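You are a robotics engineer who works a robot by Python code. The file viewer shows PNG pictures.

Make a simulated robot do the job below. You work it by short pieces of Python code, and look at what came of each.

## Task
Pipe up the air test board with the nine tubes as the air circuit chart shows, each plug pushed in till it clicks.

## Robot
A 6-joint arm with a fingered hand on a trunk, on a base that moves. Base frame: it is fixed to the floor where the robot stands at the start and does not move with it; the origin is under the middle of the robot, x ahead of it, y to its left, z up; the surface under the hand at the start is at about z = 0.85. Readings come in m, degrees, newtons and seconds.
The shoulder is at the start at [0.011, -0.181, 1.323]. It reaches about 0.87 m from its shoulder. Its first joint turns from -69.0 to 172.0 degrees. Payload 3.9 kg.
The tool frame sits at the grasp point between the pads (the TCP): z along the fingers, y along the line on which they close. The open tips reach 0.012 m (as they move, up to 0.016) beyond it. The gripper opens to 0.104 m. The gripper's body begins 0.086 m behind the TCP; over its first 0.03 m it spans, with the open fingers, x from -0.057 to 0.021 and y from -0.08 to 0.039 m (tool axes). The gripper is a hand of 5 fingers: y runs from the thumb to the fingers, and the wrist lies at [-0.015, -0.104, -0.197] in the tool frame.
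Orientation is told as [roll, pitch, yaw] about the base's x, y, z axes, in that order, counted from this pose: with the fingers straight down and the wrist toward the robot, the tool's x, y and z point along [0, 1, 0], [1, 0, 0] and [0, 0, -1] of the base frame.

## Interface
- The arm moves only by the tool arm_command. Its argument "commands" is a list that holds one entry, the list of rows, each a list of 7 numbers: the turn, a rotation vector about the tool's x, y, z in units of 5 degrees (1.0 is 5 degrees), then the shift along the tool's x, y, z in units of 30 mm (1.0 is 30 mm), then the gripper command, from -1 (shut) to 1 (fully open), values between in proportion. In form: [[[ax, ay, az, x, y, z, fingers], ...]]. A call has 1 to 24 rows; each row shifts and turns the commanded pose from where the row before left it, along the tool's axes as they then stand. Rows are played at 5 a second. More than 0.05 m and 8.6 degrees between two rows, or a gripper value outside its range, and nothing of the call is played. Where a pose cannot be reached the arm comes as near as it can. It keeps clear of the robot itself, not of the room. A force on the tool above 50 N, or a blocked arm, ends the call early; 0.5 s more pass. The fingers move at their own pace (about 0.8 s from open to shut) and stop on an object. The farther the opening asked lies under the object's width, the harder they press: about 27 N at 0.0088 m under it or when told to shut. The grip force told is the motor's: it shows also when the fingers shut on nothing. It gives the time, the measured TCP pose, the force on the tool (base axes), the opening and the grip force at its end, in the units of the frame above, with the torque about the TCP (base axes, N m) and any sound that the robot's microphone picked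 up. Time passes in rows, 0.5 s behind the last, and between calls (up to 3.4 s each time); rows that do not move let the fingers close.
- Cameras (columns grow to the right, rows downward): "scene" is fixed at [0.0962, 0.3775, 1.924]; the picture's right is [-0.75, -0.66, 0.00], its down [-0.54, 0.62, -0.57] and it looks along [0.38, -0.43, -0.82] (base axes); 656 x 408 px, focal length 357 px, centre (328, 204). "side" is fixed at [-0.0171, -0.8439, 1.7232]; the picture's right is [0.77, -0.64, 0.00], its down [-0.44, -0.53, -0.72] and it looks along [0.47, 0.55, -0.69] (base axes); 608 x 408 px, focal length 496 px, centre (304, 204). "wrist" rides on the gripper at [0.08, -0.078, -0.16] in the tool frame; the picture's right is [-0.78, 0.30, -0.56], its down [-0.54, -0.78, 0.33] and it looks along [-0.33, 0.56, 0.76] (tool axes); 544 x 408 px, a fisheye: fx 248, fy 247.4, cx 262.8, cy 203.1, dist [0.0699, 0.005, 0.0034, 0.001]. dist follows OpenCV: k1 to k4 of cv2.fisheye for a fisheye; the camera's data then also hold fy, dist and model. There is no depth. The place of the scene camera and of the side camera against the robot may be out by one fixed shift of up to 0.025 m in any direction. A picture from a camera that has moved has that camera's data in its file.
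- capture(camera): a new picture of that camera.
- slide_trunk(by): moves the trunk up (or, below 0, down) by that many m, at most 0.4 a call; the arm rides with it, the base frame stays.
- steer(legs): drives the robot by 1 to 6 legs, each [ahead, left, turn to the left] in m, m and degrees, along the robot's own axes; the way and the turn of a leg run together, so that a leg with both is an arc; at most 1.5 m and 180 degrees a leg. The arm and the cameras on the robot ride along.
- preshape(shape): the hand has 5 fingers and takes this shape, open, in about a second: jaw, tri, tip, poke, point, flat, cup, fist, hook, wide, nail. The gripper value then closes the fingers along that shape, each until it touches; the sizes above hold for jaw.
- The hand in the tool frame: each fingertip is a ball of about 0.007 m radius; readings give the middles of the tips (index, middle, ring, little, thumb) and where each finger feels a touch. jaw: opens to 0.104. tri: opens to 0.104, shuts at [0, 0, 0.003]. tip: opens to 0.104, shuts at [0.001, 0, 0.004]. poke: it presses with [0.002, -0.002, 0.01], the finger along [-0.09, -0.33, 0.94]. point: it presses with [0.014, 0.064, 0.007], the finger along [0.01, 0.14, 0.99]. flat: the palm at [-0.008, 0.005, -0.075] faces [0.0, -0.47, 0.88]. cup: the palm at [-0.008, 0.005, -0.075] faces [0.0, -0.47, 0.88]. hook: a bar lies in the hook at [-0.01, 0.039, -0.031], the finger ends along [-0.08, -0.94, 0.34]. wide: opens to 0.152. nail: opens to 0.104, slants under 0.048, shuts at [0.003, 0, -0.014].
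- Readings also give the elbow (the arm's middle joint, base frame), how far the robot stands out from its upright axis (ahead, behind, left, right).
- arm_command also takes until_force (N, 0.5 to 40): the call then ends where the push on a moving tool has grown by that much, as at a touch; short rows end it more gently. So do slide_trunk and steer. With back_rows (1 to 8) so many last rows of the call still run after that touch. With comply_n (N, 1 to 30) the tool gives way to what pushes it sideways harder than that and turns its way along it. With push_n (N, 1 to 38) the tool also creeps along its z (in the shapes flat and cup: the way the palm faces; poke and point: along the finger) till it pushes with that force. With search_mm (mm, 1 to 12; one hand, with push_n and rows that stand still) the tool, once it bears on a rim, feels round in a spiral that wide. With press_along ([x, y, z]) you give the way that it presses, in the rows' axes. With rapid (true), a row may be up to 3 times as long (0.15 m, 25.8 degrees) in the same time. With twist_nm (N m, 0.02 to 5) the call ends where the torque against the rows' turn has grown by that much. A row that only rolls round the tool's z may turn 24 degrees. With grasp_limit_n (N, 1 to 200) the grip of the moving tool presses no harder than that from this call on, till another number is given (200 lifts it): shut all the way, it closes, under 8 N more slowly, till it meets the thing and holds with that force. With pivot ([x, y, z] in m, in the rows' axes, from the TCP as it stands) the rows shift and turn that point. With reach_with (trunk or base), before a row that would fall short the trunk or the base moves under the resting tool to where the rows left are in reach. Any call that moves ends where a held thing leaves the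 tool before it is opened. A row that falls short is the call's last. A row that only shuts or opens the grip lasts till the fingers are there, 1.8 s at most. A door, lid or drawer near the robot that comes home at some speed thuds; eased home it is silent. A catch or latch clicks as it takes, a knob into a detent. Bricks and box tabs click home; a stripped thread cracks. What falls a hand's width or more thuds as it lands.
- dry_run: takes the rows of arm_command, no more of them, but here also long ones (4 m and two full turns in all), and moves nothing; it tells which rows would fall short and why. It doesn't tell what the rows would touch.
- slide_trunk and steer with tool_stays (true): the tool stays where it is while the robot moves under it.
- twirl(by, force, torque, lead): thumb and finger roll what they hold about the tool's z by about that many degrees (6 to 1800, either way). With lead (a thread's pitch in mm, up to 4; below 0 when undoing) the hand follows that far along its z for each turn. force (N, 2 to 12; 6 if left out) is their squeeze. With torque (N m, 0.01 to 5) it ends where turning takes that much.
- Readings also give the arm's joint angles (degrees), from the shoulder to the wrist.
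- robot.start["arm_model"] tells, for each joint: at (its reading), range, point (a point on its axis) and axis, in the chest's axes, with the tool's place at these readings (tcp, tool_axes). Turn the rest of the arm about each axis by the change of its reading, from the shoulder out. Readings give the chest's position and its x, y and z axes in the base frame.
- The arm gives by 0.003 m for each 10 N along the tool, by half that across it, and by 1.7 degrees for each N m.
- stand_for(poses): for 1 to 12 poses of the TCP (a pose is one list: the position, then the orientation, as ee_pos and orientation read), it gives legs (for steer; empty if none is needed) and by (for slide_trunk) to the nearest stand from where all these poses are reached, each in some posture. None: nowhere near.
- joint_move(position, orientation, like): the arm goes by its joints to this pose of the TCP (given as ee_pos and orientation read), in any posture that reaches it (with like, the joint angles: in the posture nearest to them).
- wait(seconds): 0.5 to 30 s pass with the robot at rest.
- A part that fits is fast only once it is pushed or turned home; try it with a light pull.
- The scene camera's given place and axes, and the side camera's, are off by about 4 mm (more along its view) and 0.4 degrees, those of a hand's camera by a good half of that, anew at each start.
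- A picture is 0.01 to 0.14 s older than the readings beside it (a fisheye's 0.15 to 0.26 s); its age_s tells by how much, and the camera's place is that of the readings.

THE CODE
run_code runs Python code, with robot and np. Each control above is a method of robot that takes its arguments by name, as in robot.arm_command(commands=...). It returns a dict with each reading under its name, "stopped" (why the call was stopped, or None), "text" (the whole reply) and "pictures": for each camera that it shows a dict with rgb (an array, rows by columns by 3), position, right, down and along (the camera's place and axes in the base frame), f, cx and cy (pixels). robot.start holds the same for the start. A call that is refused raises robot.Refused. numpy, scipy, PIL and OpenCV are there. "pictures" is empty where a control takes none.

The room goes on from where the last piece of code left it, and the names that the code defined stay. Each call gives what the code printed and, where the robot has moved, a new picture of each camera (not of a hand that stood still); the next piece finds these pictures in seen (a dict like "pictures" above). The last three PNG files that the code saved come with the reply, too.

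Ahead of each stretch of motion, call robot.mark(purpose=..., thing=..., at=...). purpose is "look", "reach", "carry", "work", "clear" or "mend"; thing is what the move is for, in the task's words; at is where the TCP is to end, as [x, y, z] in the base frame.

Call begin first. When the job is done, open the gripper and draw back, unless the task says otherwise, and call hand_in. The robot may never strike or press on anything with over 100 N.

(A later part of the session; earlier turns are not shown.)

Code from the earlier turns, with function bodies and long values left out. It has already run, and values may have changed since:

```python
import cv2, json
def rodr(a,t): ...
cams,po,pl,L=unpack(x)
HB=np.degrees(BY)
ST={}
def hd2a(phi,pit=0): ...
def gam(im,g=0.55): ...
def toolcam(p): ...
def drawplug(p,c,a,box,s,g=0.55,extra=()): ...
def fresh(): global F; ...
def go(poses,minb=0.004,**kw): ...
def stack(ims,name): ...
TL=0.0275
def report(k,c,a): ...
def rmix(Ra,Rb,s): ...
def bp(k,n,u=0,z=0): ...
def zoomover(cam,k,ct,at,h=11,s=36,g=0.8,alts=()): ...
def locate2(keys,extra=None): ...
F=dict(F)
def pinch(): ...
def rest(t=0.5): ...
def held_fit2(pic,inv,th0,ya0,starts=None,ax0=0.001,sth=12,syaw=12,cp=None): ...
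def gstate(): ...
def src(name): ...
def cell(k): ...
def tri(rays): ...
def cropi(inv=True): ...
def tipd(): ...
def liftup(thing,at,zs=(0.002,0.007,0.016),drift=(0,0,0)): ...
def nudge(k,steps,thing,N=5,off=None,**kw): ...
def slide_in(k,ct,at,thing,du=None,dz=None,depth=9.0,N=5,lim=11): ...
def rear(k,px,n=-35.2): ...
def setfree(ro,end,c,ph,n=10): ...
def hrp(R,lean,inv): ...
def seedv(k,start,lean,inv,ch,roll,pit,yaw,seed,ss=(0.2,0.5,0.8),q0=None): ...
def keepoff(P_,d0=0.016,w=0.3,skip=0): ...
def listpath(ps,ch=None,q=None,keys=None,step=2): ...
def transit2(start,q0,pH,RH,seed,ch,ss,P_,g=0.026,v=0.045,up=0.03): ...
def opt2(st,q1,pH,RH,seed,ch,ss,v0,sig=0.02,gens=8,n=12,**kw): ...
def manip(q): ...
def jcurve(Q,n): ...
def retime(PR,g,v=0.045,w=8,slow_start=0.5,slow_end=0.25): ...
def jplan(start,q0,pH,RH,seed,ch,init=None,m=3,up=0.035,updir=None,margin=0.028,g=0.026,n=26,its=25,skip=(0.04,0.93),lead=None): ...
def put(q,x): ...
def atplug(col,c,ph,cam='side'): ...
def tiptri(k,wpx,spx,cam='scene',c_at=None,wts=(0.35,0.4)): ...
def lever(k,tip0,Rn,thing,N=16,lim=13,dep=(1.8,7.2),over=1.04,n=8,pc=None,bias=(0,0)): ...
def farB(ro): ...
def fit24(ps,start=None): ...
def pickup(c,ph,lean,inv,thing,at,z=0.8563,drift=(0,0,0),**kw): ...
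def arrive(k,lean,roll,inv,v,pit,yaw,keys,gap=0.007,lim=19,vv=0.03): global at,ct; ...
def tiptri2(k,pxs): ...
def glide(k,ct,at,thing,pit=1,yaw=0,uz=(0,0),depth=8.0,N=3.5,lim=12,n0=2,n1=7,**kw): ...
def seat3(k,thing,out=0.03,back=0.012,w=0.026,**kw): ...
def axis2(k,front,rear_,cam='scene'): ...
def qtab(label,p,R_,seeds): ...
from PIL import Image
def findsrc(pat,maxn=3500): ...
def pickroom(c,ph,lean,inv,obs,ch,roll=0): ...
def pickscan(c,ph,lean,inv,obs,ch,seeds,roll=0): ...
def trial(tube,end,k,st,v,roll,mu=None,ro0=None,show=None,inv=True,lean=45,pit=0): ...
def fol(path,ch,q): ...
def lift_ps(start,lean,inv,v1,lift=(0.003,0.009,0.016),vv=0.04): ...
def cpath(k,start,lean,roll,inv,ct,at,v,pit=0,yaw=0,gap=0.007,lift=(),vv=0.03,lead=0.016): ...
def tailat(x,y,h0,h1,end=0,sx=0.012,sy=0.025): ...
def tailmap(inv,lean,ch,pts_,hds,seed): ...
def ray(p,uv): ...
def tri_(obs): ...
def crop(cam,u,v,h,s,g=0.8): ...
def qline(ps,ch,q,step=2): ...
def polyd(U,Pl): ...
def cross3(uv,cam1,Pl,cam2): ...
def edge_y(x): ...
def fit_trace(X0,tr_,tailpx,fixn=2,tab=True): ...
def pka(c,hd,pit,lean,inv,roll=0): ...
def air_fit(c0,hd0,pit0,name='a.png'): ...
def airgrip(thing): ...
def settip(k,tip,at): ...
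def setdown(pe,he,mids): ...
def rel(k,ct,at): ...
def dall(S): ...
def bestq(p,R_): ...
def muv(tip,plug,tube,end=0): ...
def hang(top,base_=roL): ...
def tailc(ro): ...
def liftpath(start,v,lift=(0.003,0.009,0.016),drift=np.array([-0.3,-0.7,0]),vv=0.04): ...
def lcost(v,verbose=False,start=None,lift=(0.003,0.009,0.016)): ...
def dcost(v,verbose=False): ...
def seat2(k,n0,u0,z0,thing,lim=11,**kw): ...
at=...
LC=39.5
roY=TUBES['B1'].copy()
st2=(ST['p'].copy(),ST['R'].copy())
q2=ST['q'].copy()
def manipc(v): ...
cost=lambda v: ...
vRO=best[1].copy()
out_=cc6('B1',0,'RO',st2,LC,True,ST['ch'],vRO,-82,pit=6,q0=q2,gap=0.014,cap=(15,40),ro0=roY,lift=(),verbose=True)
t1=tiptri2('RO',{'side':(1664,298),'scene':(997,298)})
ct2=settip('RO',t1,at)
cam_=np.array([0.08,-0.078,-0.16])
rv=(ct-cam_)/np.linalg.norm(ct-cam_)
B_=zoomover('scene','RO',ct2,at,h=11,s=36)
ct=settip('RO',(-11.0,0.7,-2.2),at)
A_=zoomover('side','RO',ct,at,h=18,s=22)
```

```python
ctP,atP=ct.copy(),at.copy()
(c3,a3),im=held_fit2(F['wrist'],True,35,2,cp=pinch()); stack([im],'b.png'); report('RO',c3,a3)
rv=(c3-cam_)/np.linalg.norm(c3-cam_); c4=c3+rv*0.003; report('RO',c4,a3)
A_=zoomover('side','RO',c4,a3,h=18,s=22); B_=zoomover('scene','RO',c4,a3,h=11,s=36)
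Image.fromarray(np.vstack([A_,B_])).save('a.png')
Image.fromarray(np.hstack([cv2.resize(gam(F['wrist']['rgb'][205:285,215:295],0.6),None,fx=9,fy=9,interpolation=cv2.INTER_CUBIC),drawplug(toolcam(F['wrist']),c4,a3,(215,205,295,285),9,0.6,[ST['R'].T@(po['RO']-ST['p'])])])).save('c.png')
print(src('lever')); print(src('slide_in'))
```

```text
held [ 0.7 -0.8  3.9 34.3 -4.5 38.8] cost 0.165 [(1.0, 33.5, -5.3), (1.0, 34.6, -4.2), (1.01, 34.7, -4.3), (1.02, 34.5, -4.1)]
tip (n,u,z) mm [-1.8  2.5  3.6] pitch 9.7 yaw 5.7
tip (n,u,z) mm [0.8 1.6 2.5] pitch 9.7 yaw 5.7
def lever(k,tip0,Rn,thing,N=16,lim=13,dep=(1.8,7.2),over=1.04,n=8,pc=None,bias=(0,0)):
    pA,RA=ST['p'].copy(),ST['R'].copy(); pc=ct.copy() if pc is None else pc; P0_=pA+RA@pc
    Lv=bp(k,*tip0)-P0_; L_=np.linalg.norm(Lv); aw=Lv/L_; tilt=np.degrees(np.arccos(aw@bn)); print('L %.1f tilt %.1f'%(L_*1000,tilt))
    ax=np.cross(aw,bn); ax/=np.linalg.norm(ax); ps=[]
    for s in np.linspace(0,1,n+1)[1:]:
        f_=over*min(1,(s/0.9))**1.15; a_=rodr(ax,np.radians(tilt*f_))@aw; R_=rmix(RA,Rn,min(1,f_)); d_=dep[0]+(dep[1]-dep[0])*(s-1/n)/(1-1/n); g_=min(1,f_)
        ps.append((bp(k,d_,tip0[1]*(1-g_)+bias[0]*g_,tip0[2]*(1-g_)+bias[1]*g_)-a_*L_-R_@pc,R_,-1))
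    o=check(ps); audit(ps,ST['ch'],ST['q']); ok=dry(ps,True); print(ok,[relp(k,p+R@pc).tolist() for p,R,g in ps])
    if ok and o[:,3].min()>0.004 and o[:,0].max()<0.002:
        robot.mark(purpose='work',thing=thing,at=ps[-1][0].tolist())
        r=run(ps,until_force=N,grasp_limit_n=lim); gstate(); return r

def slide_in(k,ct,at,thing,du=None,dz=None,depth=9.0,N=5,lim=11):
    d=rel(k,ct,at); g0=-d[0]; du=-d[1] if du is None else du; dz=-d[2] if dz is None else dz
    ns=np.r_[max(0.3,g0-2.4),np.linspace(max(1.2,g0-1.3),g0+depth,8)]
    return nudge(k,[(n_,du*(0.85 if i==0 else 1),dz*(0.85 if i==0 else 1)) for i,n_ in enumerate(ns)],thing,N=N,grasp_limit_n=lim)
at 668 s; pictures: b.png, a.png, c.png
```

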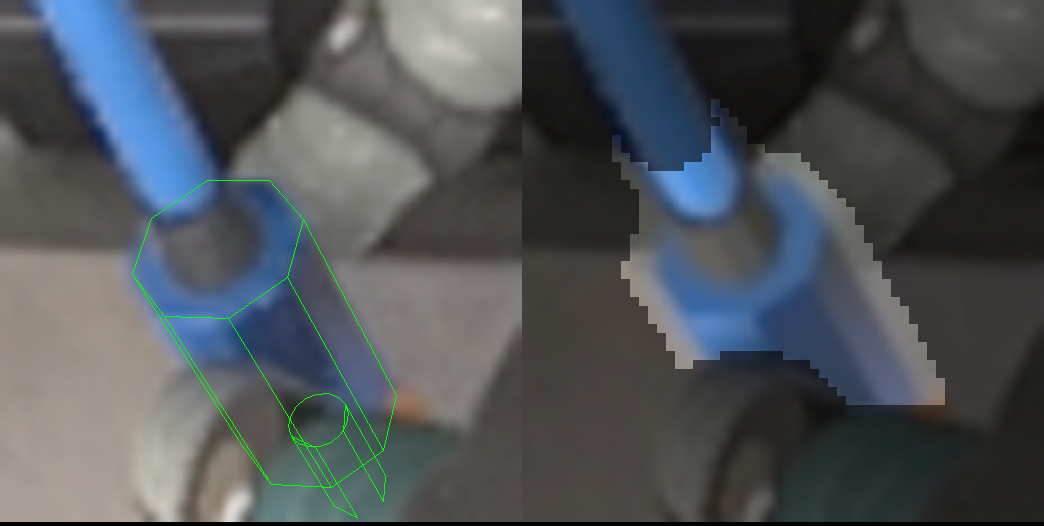

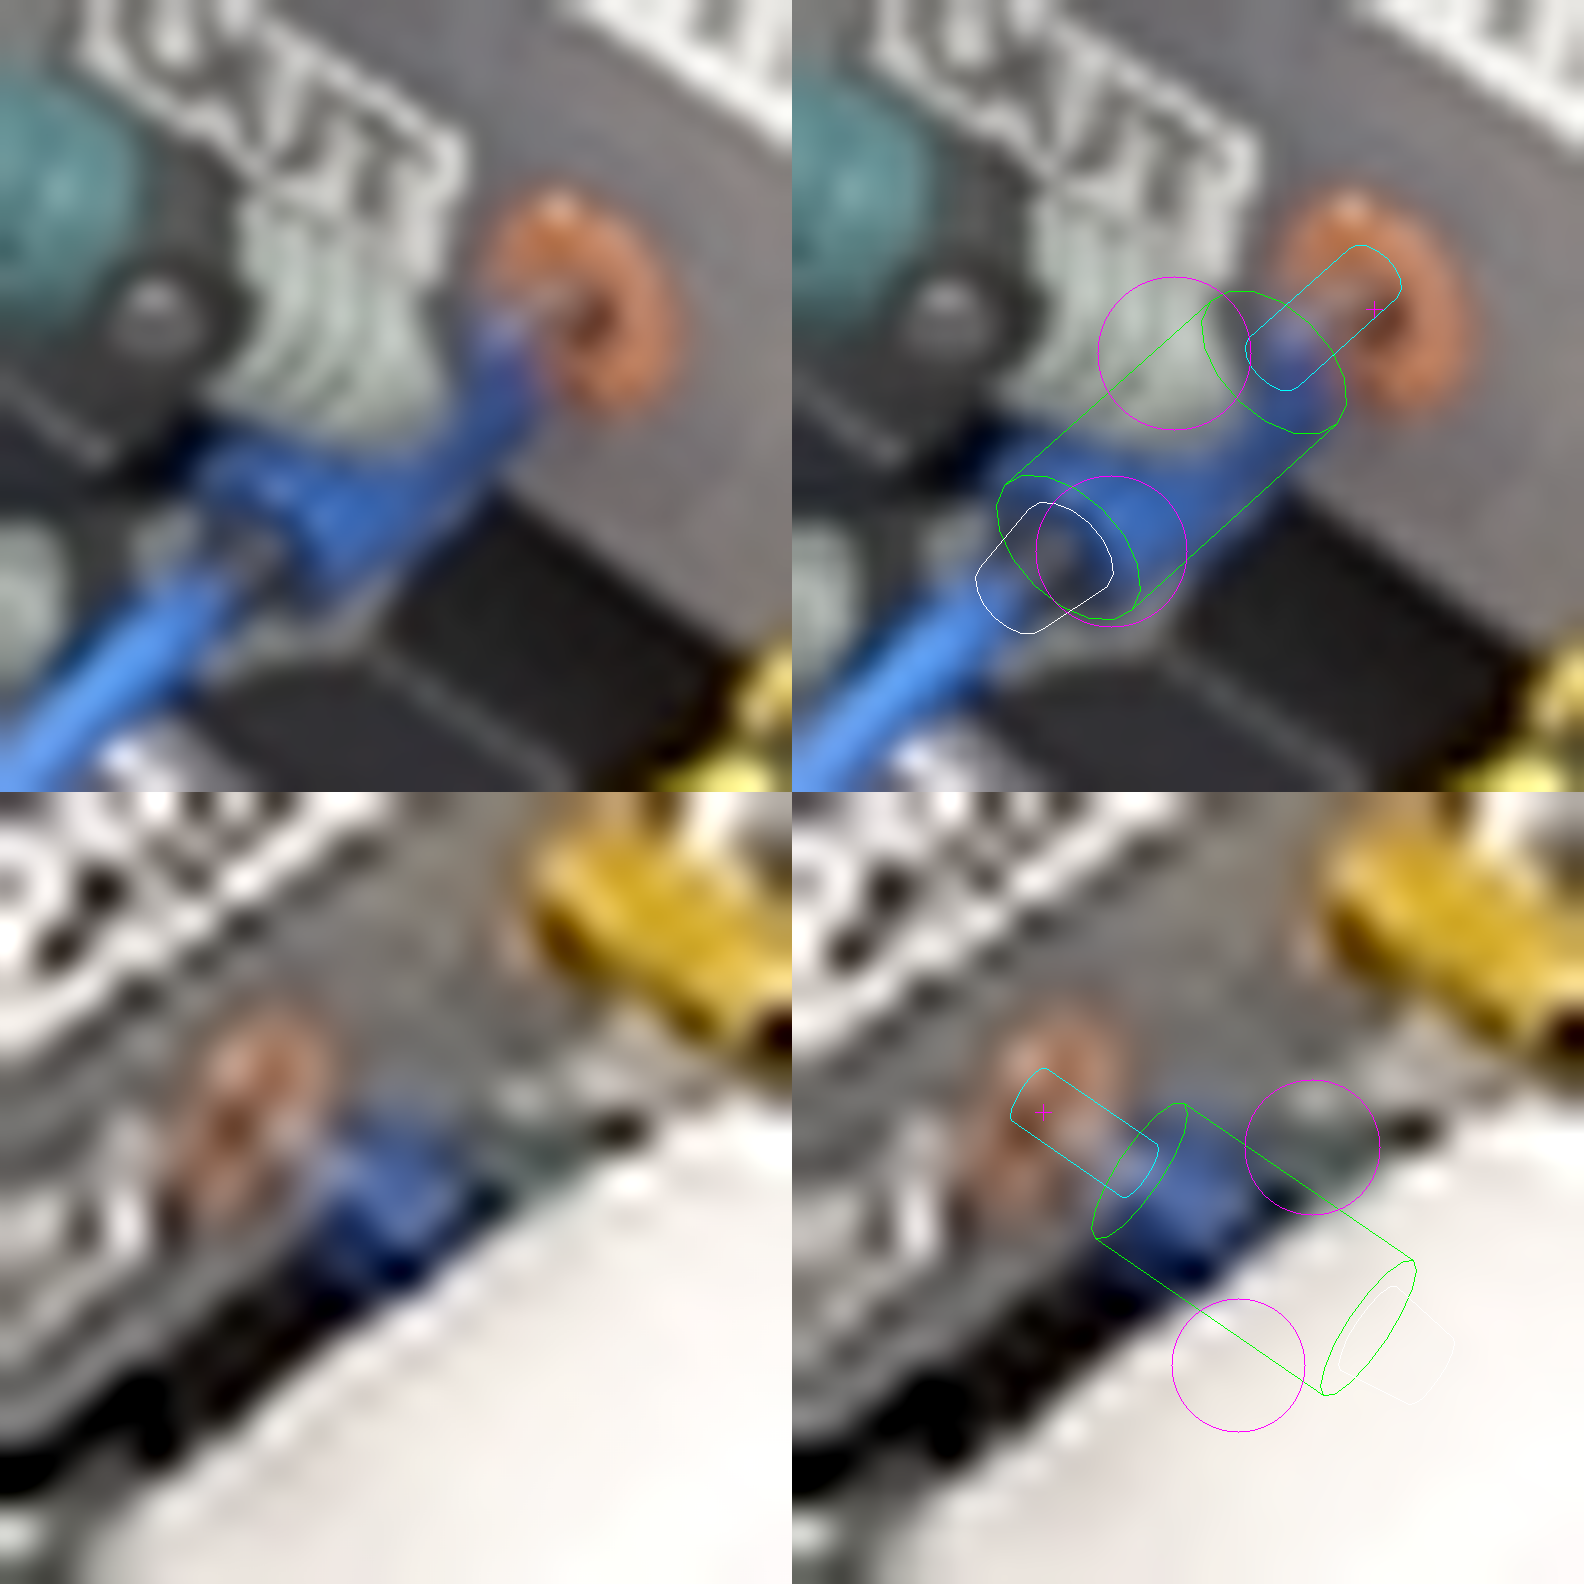

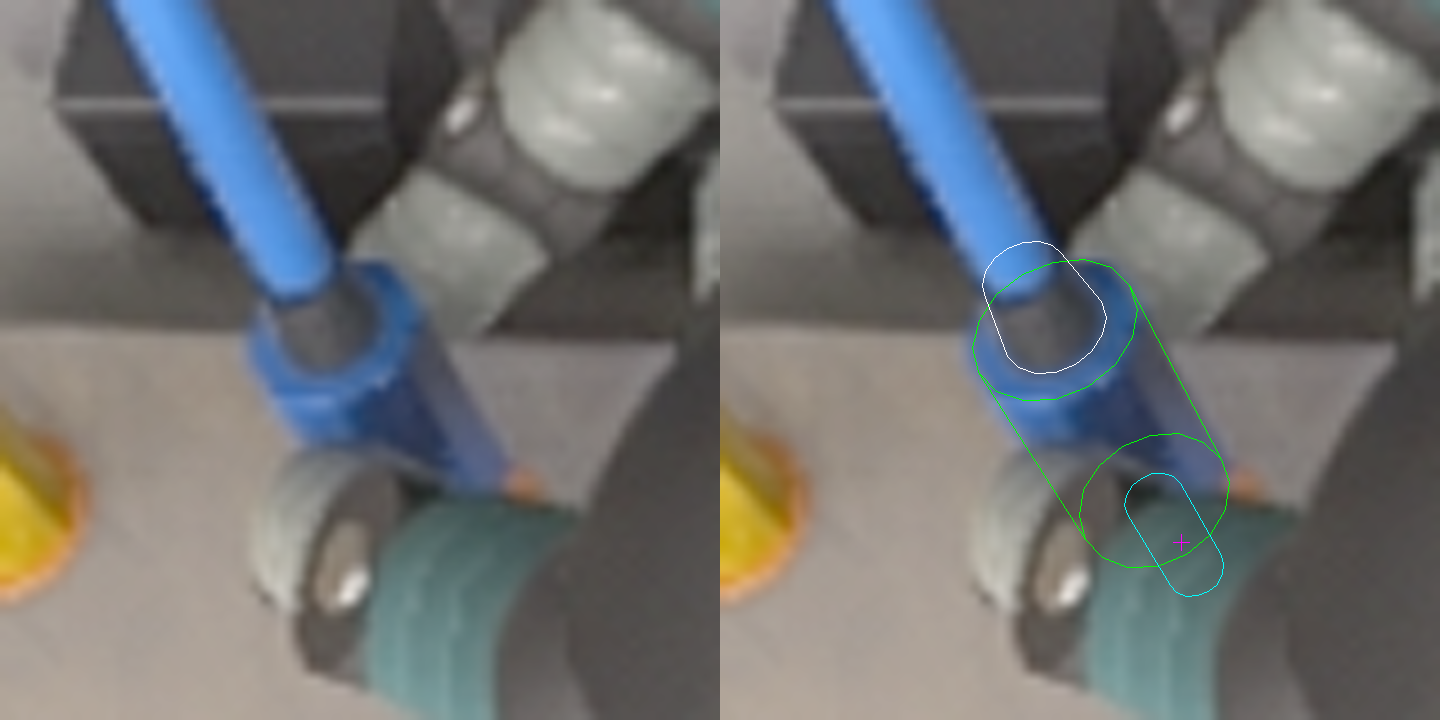

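```python
at=ST['R'].T@hd2a(HB+3.8,7.0); ct=settip('RO',(0.3,1.2,0.9),at); print(ct*1000,at)
r=glide('RO',ct,at,'blue tube other plug',pit=3.5,yaw=1.0,uz=(0,0),depth=9,N=4.5,lim=14,n0=2,n1=8)
gstate(); rest(); fresh(); gstate(); print(ST['r']['wrist_force']); locate2(['SU','SD','A4','B4']); report('RO',ct,at)
A_=zoomover('side','RO',ct,at,h=18,s=22); B_=zoomover('scene','RO',ct,at,h=11,s=36); Image.fromarray(np.vstack([A_,B_])).save('a.png')
Image.fromarray(np.hstack([cv2.resize(gam(F['wrist']['rgb'][205:285,215:295],0.6),None,fx=9,fy=9,interpolation=cv2.INTER_CUBIC),drawplug(toolcam(F['wrist']),ct,at,(215,205,295,285),9,0.6,[ST['R'].T@(po['RO']-ST['p'])])])).save('c.png')
```

```text
[-0.1836  0.7724  5.497 ] [-0.8027 -0.0366  0.5953]
rows 10 ikerr 0.0000 limit margin 20 maxdq 2 board 0.006 table 0.139 min j4 72 min|j6| 90 end [55, -3, 72, -37, -90, -132]
t 669.4 p [0.6409, -0.4801, 1.1112] o [-47.3, 81.9, 77.2] F [-3.2, -0.3, -0.8] w 0.0135 12.1 q [54, -4, 75, -38, -92, -133] | touch: [[0.001, 0.0074, 0.0025], -, -, -, [-0.0001, -0.0078, 0.0037]] / joints allow a turn about the tool's z of: [100.0, -70.0] / stops so far: 1, the hardest at 84 N / stopped in row 7: the force on the tool changed by as much as was asked; the commanded pose now lies on the row's line, as far along as the tool got
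   off goal mm [-10.6  -0.6   1.2] deg [-0.3 -0.1  0.2]
t 669.4 w 13.5 g 12.1 tips 24.3 [ 1.4 10.7  2.9] [  0.2 -13.6   1.1] [[0.001, 0.0074, 0.0025], -, -, -, [-0.0001, -0.0078, 0.0037]]
t 669.9 w 13.0 g 14.0 tips 23.8 [ 1.  11.5  3.1] [ -0.4 -12.3   3.1] [[0.001, 0.0069, 0.002], -, -, -, [0.0002, -0.0063, 0.0028]]
[-1.3, -0.5, 0.0]
hand [ 0.6427 -0.4788  1.1113] shift [ 2.1 -0.3  0.9] ['SU', 'SD', 'A4', 'B4']
tip (n,u,z) mm [0.2 0.2 1.4] pitch 3.6 yaw 1.3
at 670 s; pictures: scene, wrist, side, a.png, c.png
```

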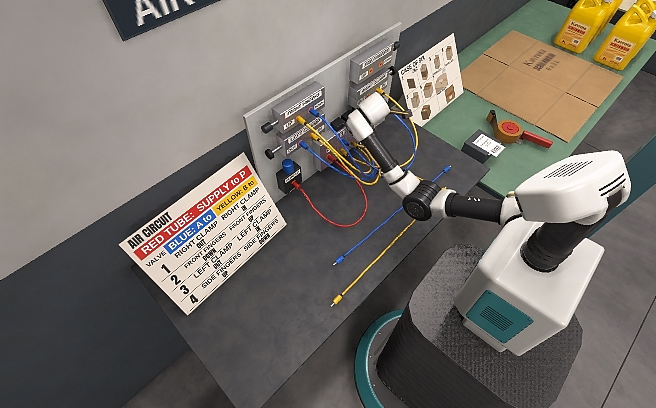

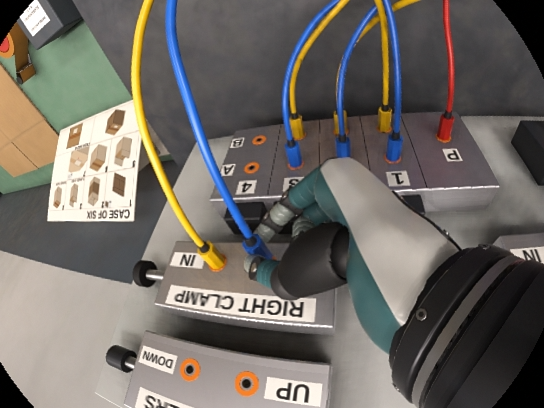

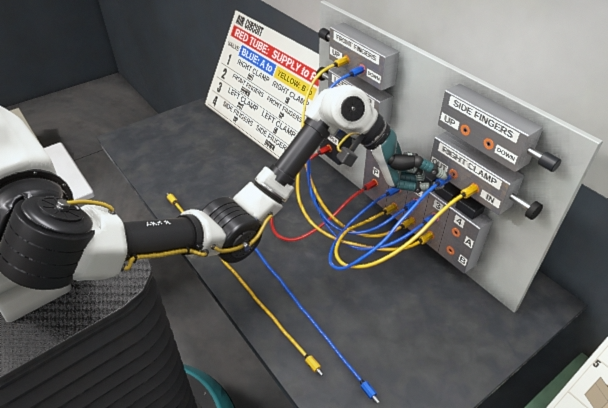

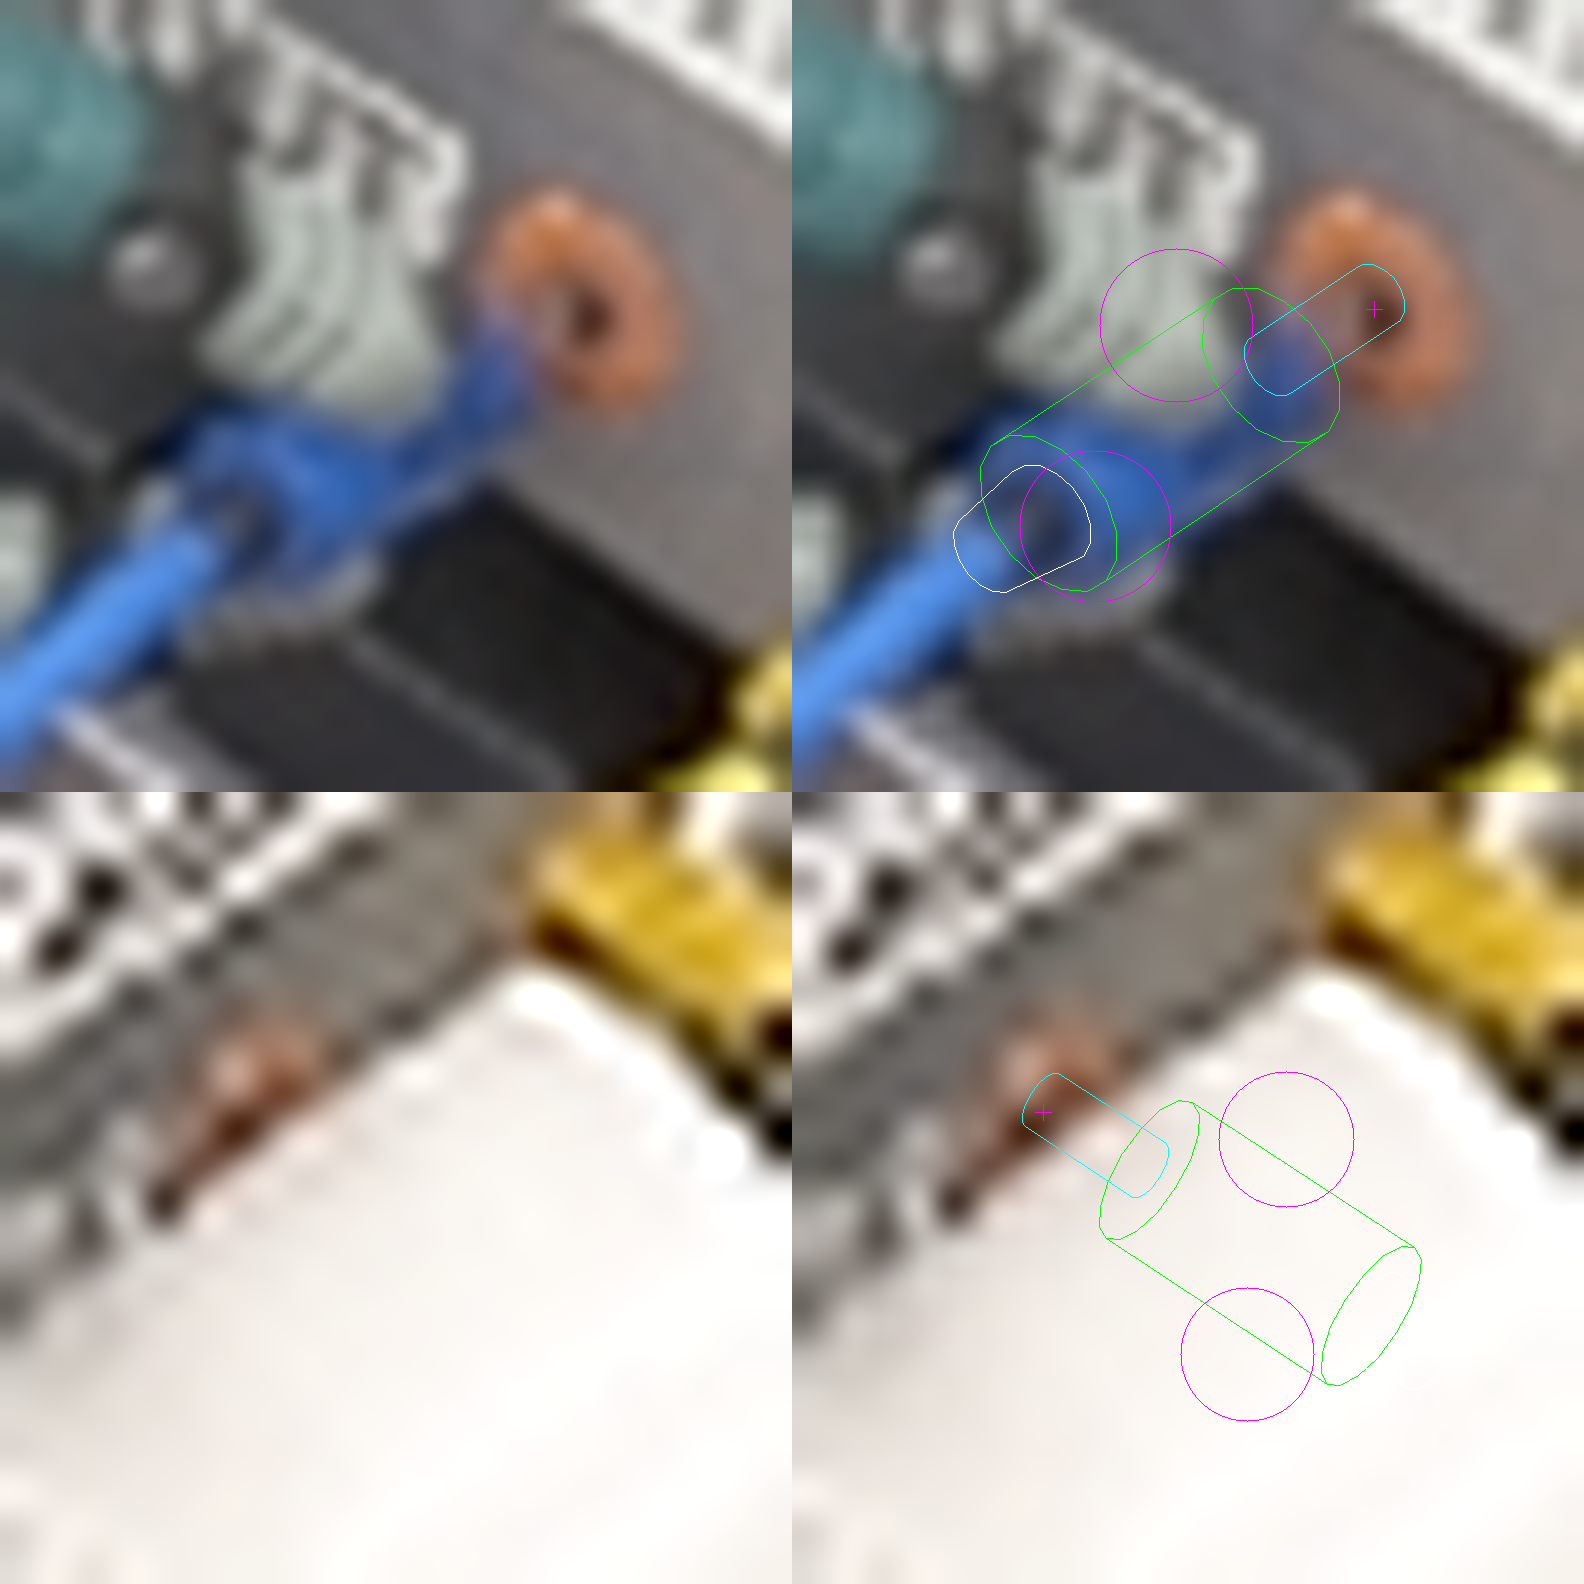

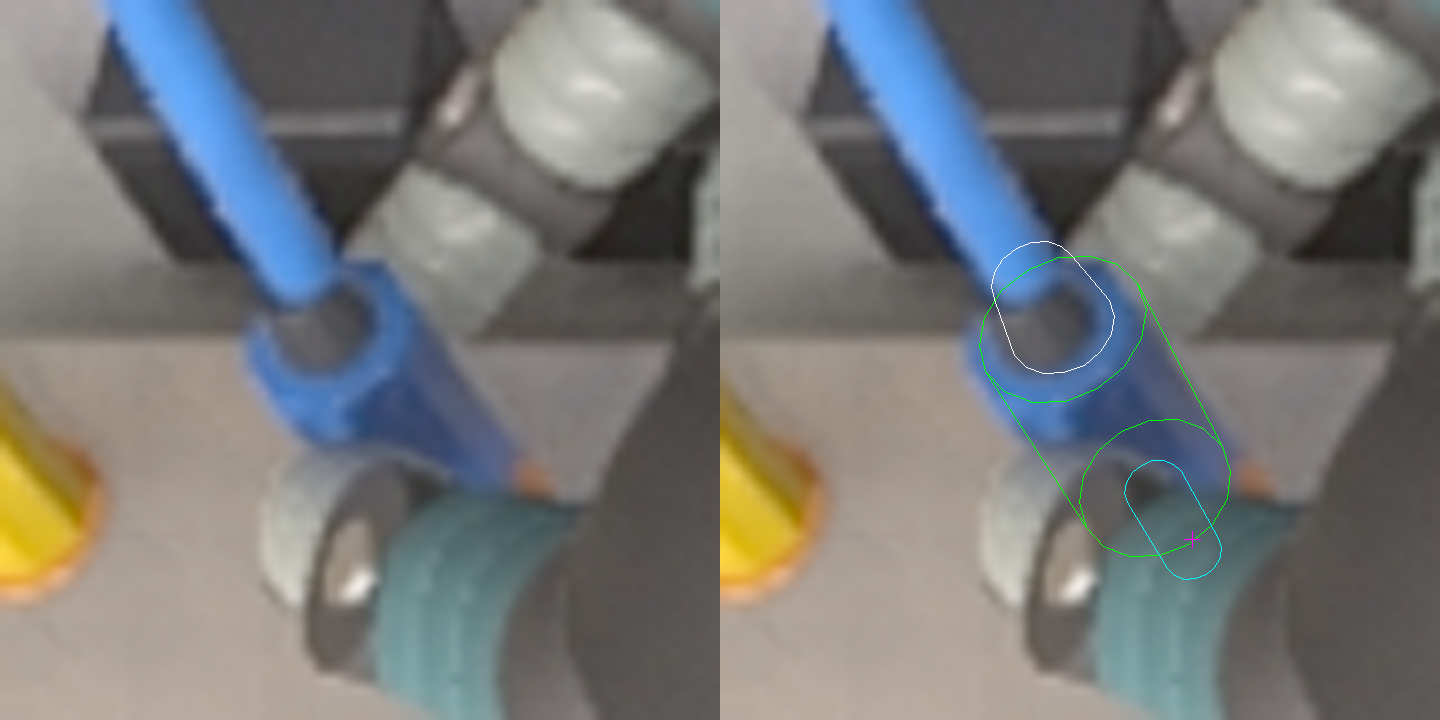

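```python
at=ST['R'].T@hd2a(HB+6.0,3.8); ct=settip('RO',(0.2,2.1,1.3),at); print(ct*1000,at)
Image.fromarray(drawplug(toolcam(F['wrist']),ct,at,(215,205,295,285),9,0.6,[ST['R'].T@(po['RO']-ST['p'])])).save('b.png')
pA,RA=ST['p'].copy(),ST['R'].copy(); tp_=ct+at*TL; aw=RA@at; b=hd2a(HB+3.5,3.0); ax=np.cross(aw,b); s_=np.linalg.norm(ax); Rn=rodr(ax/s_,np.arctan2(s_,aw@b))@RA
ps=[(bp('RO',n_,2.1*(1-f_),1.3*(1-f_))-rmix(RA,Rn,f_)@tp_,rmix(RA,Rn,f_),-1) for n_,f_ in ((-2.5,0),(-4.0,0.3),(-4.0,0.8),(-3.8,1.0))]
robot.mark(purpose='mend',thing='blue tube other plug',at=[float(x) for x in ps[-1][0]])
r=go(ps); gstate(); rest(); fresh(); gstate(); print(ST['r']['wrist_force']); locate2(['SU','SD','A4','B4']); report('RO',ct,at)
A_=zoomover('side','RO',ct,at,h=18,s=22); Image.fromarray(A_).save('a.png')
Image.fromarray(np.hstack([cv2.resize(gam(F['wrist']['rgb'][205:285,215:295],0.6),None,fx=9,fy=9,interpolation=cv2.INTER_CUBIC),drawplug(toolcam(F['wrist']),ct,at,(215,205,295,285),9,0.6,[ST['R'].T@(po['RO']-ST['p'])])])).save('c.png')
```

```text
[-0.0708  0.9458  5.9011] [-0.8488 -0.0286  0.528 ]
rows 4 ikerr 0.0000 limit margin 19 maxdq 1 board 0.016 table 0.145 min j4 73 min|j6| 92 end [55, -4, 73, -39, -93, -131]
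t 671.2 p [0.6384, -0.4786, 1.1095] o [-41.6, 81.8, 80.4] F [-0.1, 0.0, -0.2] w 0.0117 6.4 q [55, -4, 74, -40, -93, -131] | touch: [[0.0017, 0.0067, 0.0036], -, -, -, [0.0003, -0.0068, 0.003]] / joints allow a turn about the tool's z of: [100.0, -80.0] / stops so far: 1, the hardest at 84 N
   off goal mm [-0.3  0.7 -0.9] deg [ 0.1 -0.  -0. ]
t 671.2 w 11.7 g 6.4 tips 24.5 [ 1.7 12.2  3.3] [ -0.4 -12.3   3.1] [[0.0017, 0.0067, 0.0036], -, -, -, [0.0003, -0.0068, 0.003]]
t 671.9 w 11.7 g 6.7 tips 24.5 [ 1.7 12.2  3.3] [ -0.4 -12.3   3.1] [[0.0016, 0.0068, 0.0039], -, -, -, [-0.0008, -0.0072, 0.0036]]
[-0.8, -0.2, -0.4]
hand [ 0.639  -0.4784  1.11  ] shift [0.5 0.4 0.5] ['SU', 'SD', 'A4', 'B4']
tip (n,u,z) mm [-3.6  0.9 -0.5] pitch 3.0 yaw 3.5
at 672 s; pictures: scene, wrist, side, b.png, a.png, c.png
```

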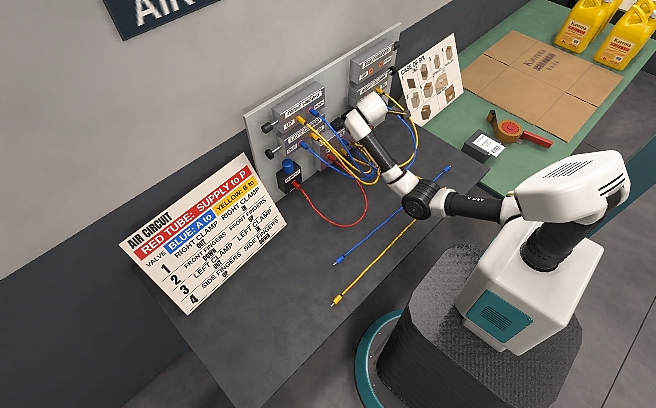

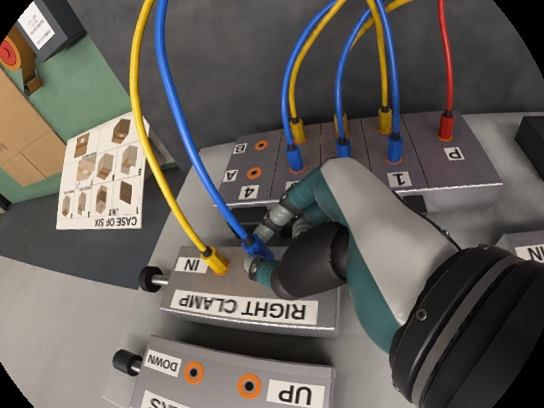

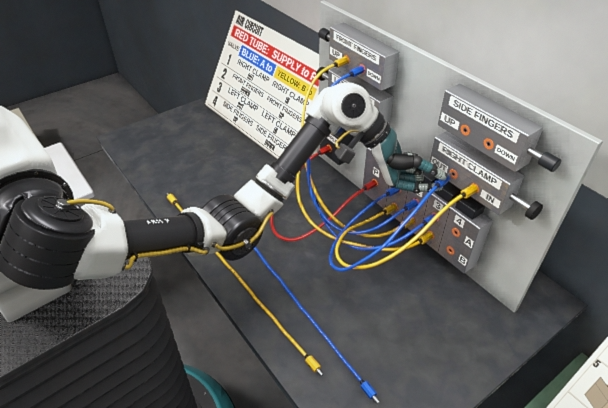

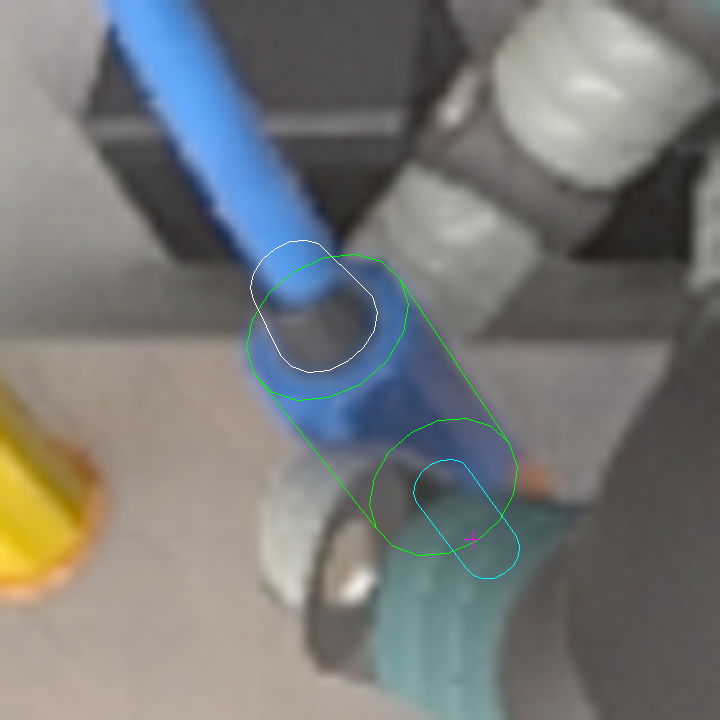

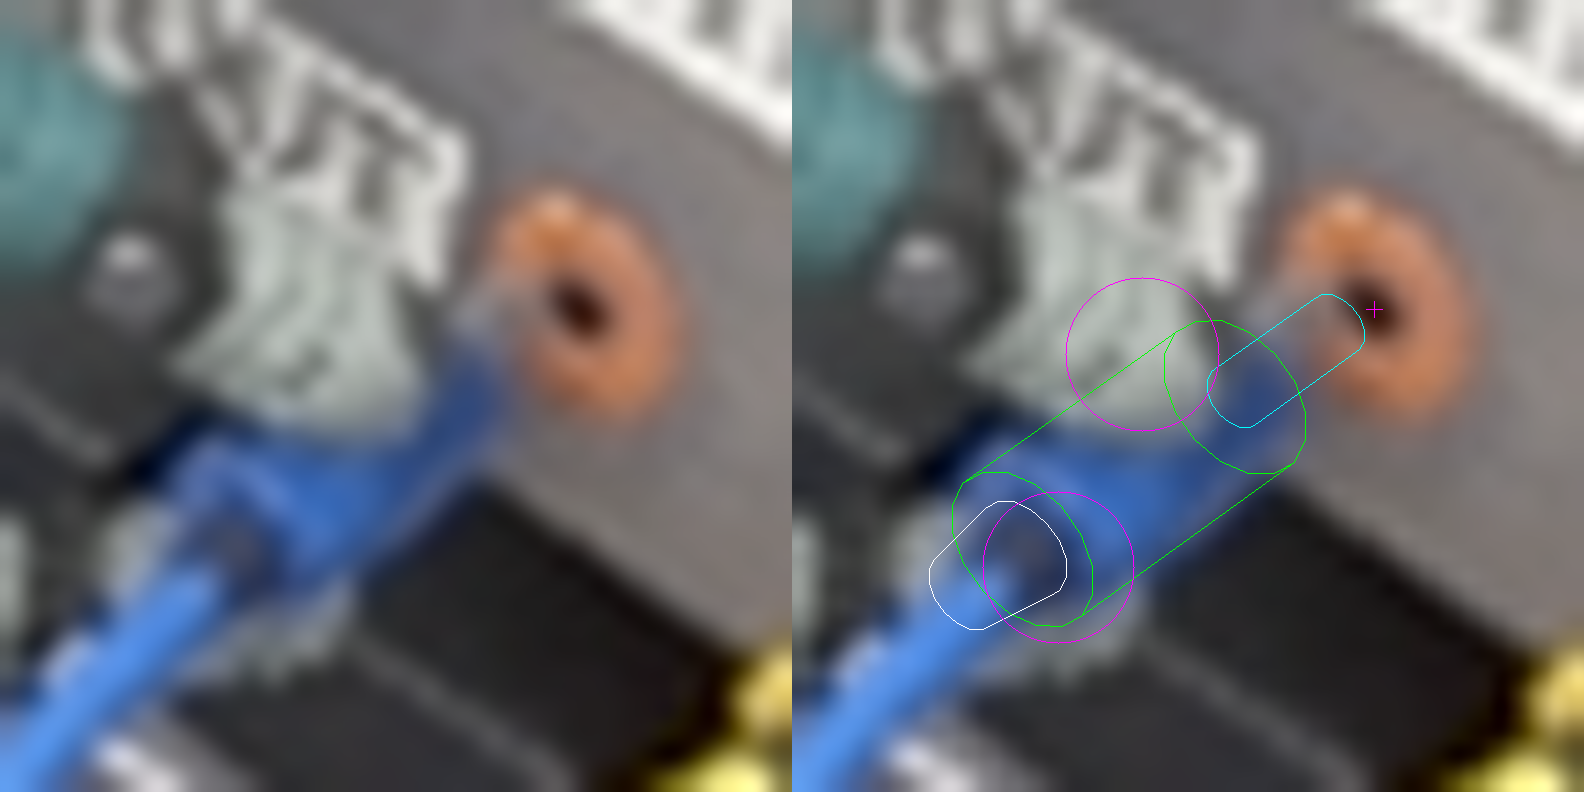

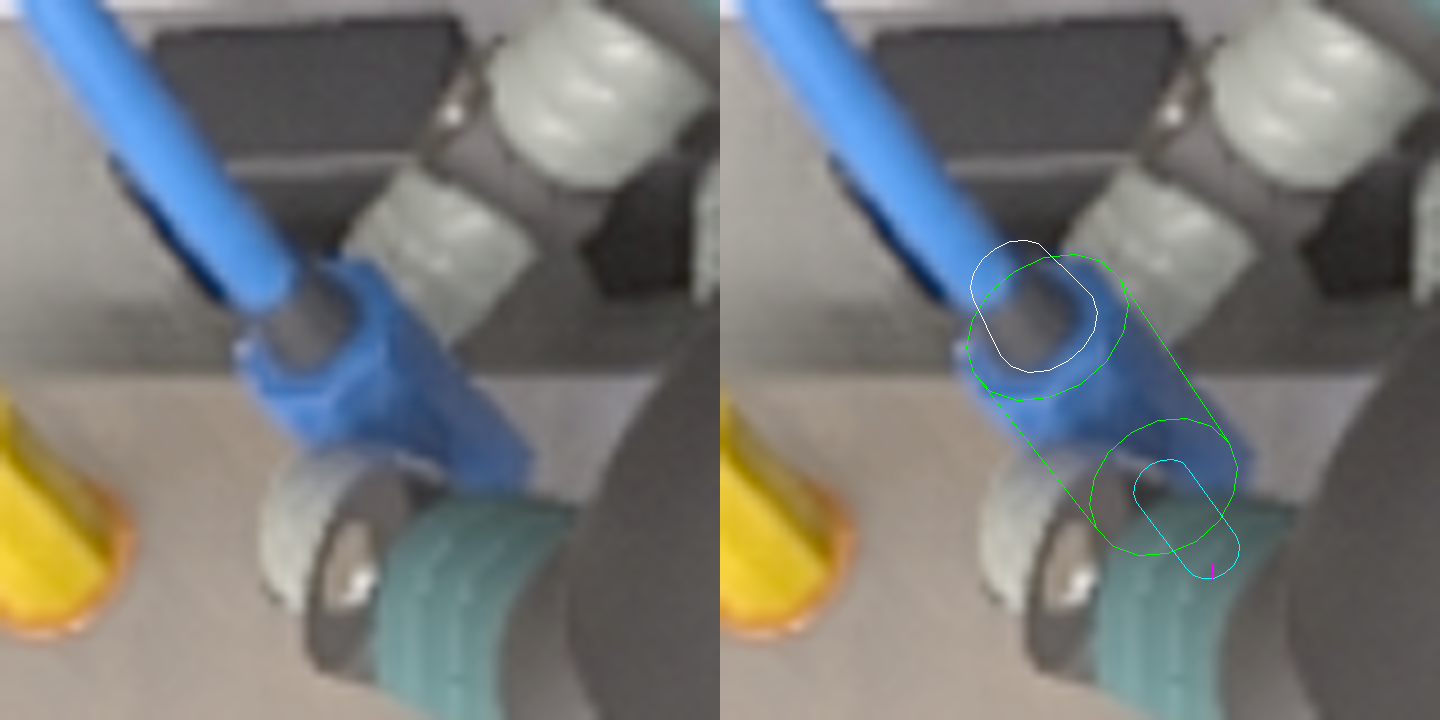

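```python
fresh()
(c3,a3),im=held_fit2(F['wrist'],True,26,-2,cp=pinch()); stack([im],'b.png'); report('RO',c3,a3)
rv=(c3-cam_)/np.linalg.norm(c3-cam_); c4=c3+rv*0.003; report('RO',c4,a3); print(c4*1000)
A_=zoomover('side','RO',c4,a3,h=18,s=22,g=0.7); B_=zoomover('scene','RO',c4,a3,h=11,s=36)
Image.fromarray(A_).save('a.png')
Image.fromarray(np.hstack([cv2.resize(gam(F['wrist']['rgb'][205:285,215:295],0.6),None,fx=9,fy=9,interpolation=cv2.INTER_CUBIC),drawplug(toolcam(F['wrist']),c4,a3,(215,205,295,285),9,0.6,[ST['R'].T@(po['RO']-ST['p'])])])).save('c.png')
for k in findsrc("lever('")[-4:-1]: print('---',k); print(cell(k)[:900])
```

```text
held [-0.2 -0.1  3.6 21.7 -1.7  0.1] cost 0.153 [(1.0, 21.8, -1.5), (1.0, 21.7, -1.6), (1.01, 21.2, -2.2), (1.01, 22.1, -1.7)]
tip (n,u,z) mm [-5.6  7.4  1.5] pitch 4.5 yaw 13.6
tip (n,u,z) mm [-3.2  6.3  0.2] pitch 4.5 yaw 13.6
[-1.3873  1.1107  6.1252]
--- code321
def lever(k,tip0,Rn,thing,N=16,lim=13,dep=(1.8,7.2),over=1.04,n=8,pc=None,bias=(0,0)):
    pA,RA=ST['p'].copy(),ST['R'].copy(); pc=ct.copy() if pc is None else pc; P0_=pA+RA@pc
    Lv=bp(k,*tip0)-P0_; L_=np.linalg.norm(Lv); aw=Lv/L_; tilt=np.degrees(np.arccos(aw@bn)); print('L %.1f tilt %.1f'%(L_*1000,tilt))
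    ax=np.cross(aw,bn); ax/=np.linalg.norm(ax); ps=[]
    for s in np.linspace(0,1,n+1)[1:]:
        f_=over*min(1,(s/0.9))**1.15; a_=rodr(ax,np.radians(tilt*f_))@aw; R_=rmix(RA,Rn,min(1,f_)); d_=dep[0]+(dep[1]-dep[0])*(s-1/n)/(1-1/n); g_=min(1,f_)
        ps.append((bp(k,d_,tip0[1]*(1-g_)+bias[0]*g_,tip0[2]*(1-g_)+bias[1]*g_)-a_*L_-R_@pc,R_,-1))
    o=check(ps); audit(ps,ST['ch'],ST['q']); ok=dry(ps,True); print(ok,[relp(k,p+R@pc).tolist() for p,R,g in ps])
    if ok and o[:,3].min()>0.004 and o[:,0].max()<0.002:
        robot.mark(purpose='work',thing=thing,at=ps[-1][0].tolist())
at 676 s; pictures: b.png, a.png, c.png
```

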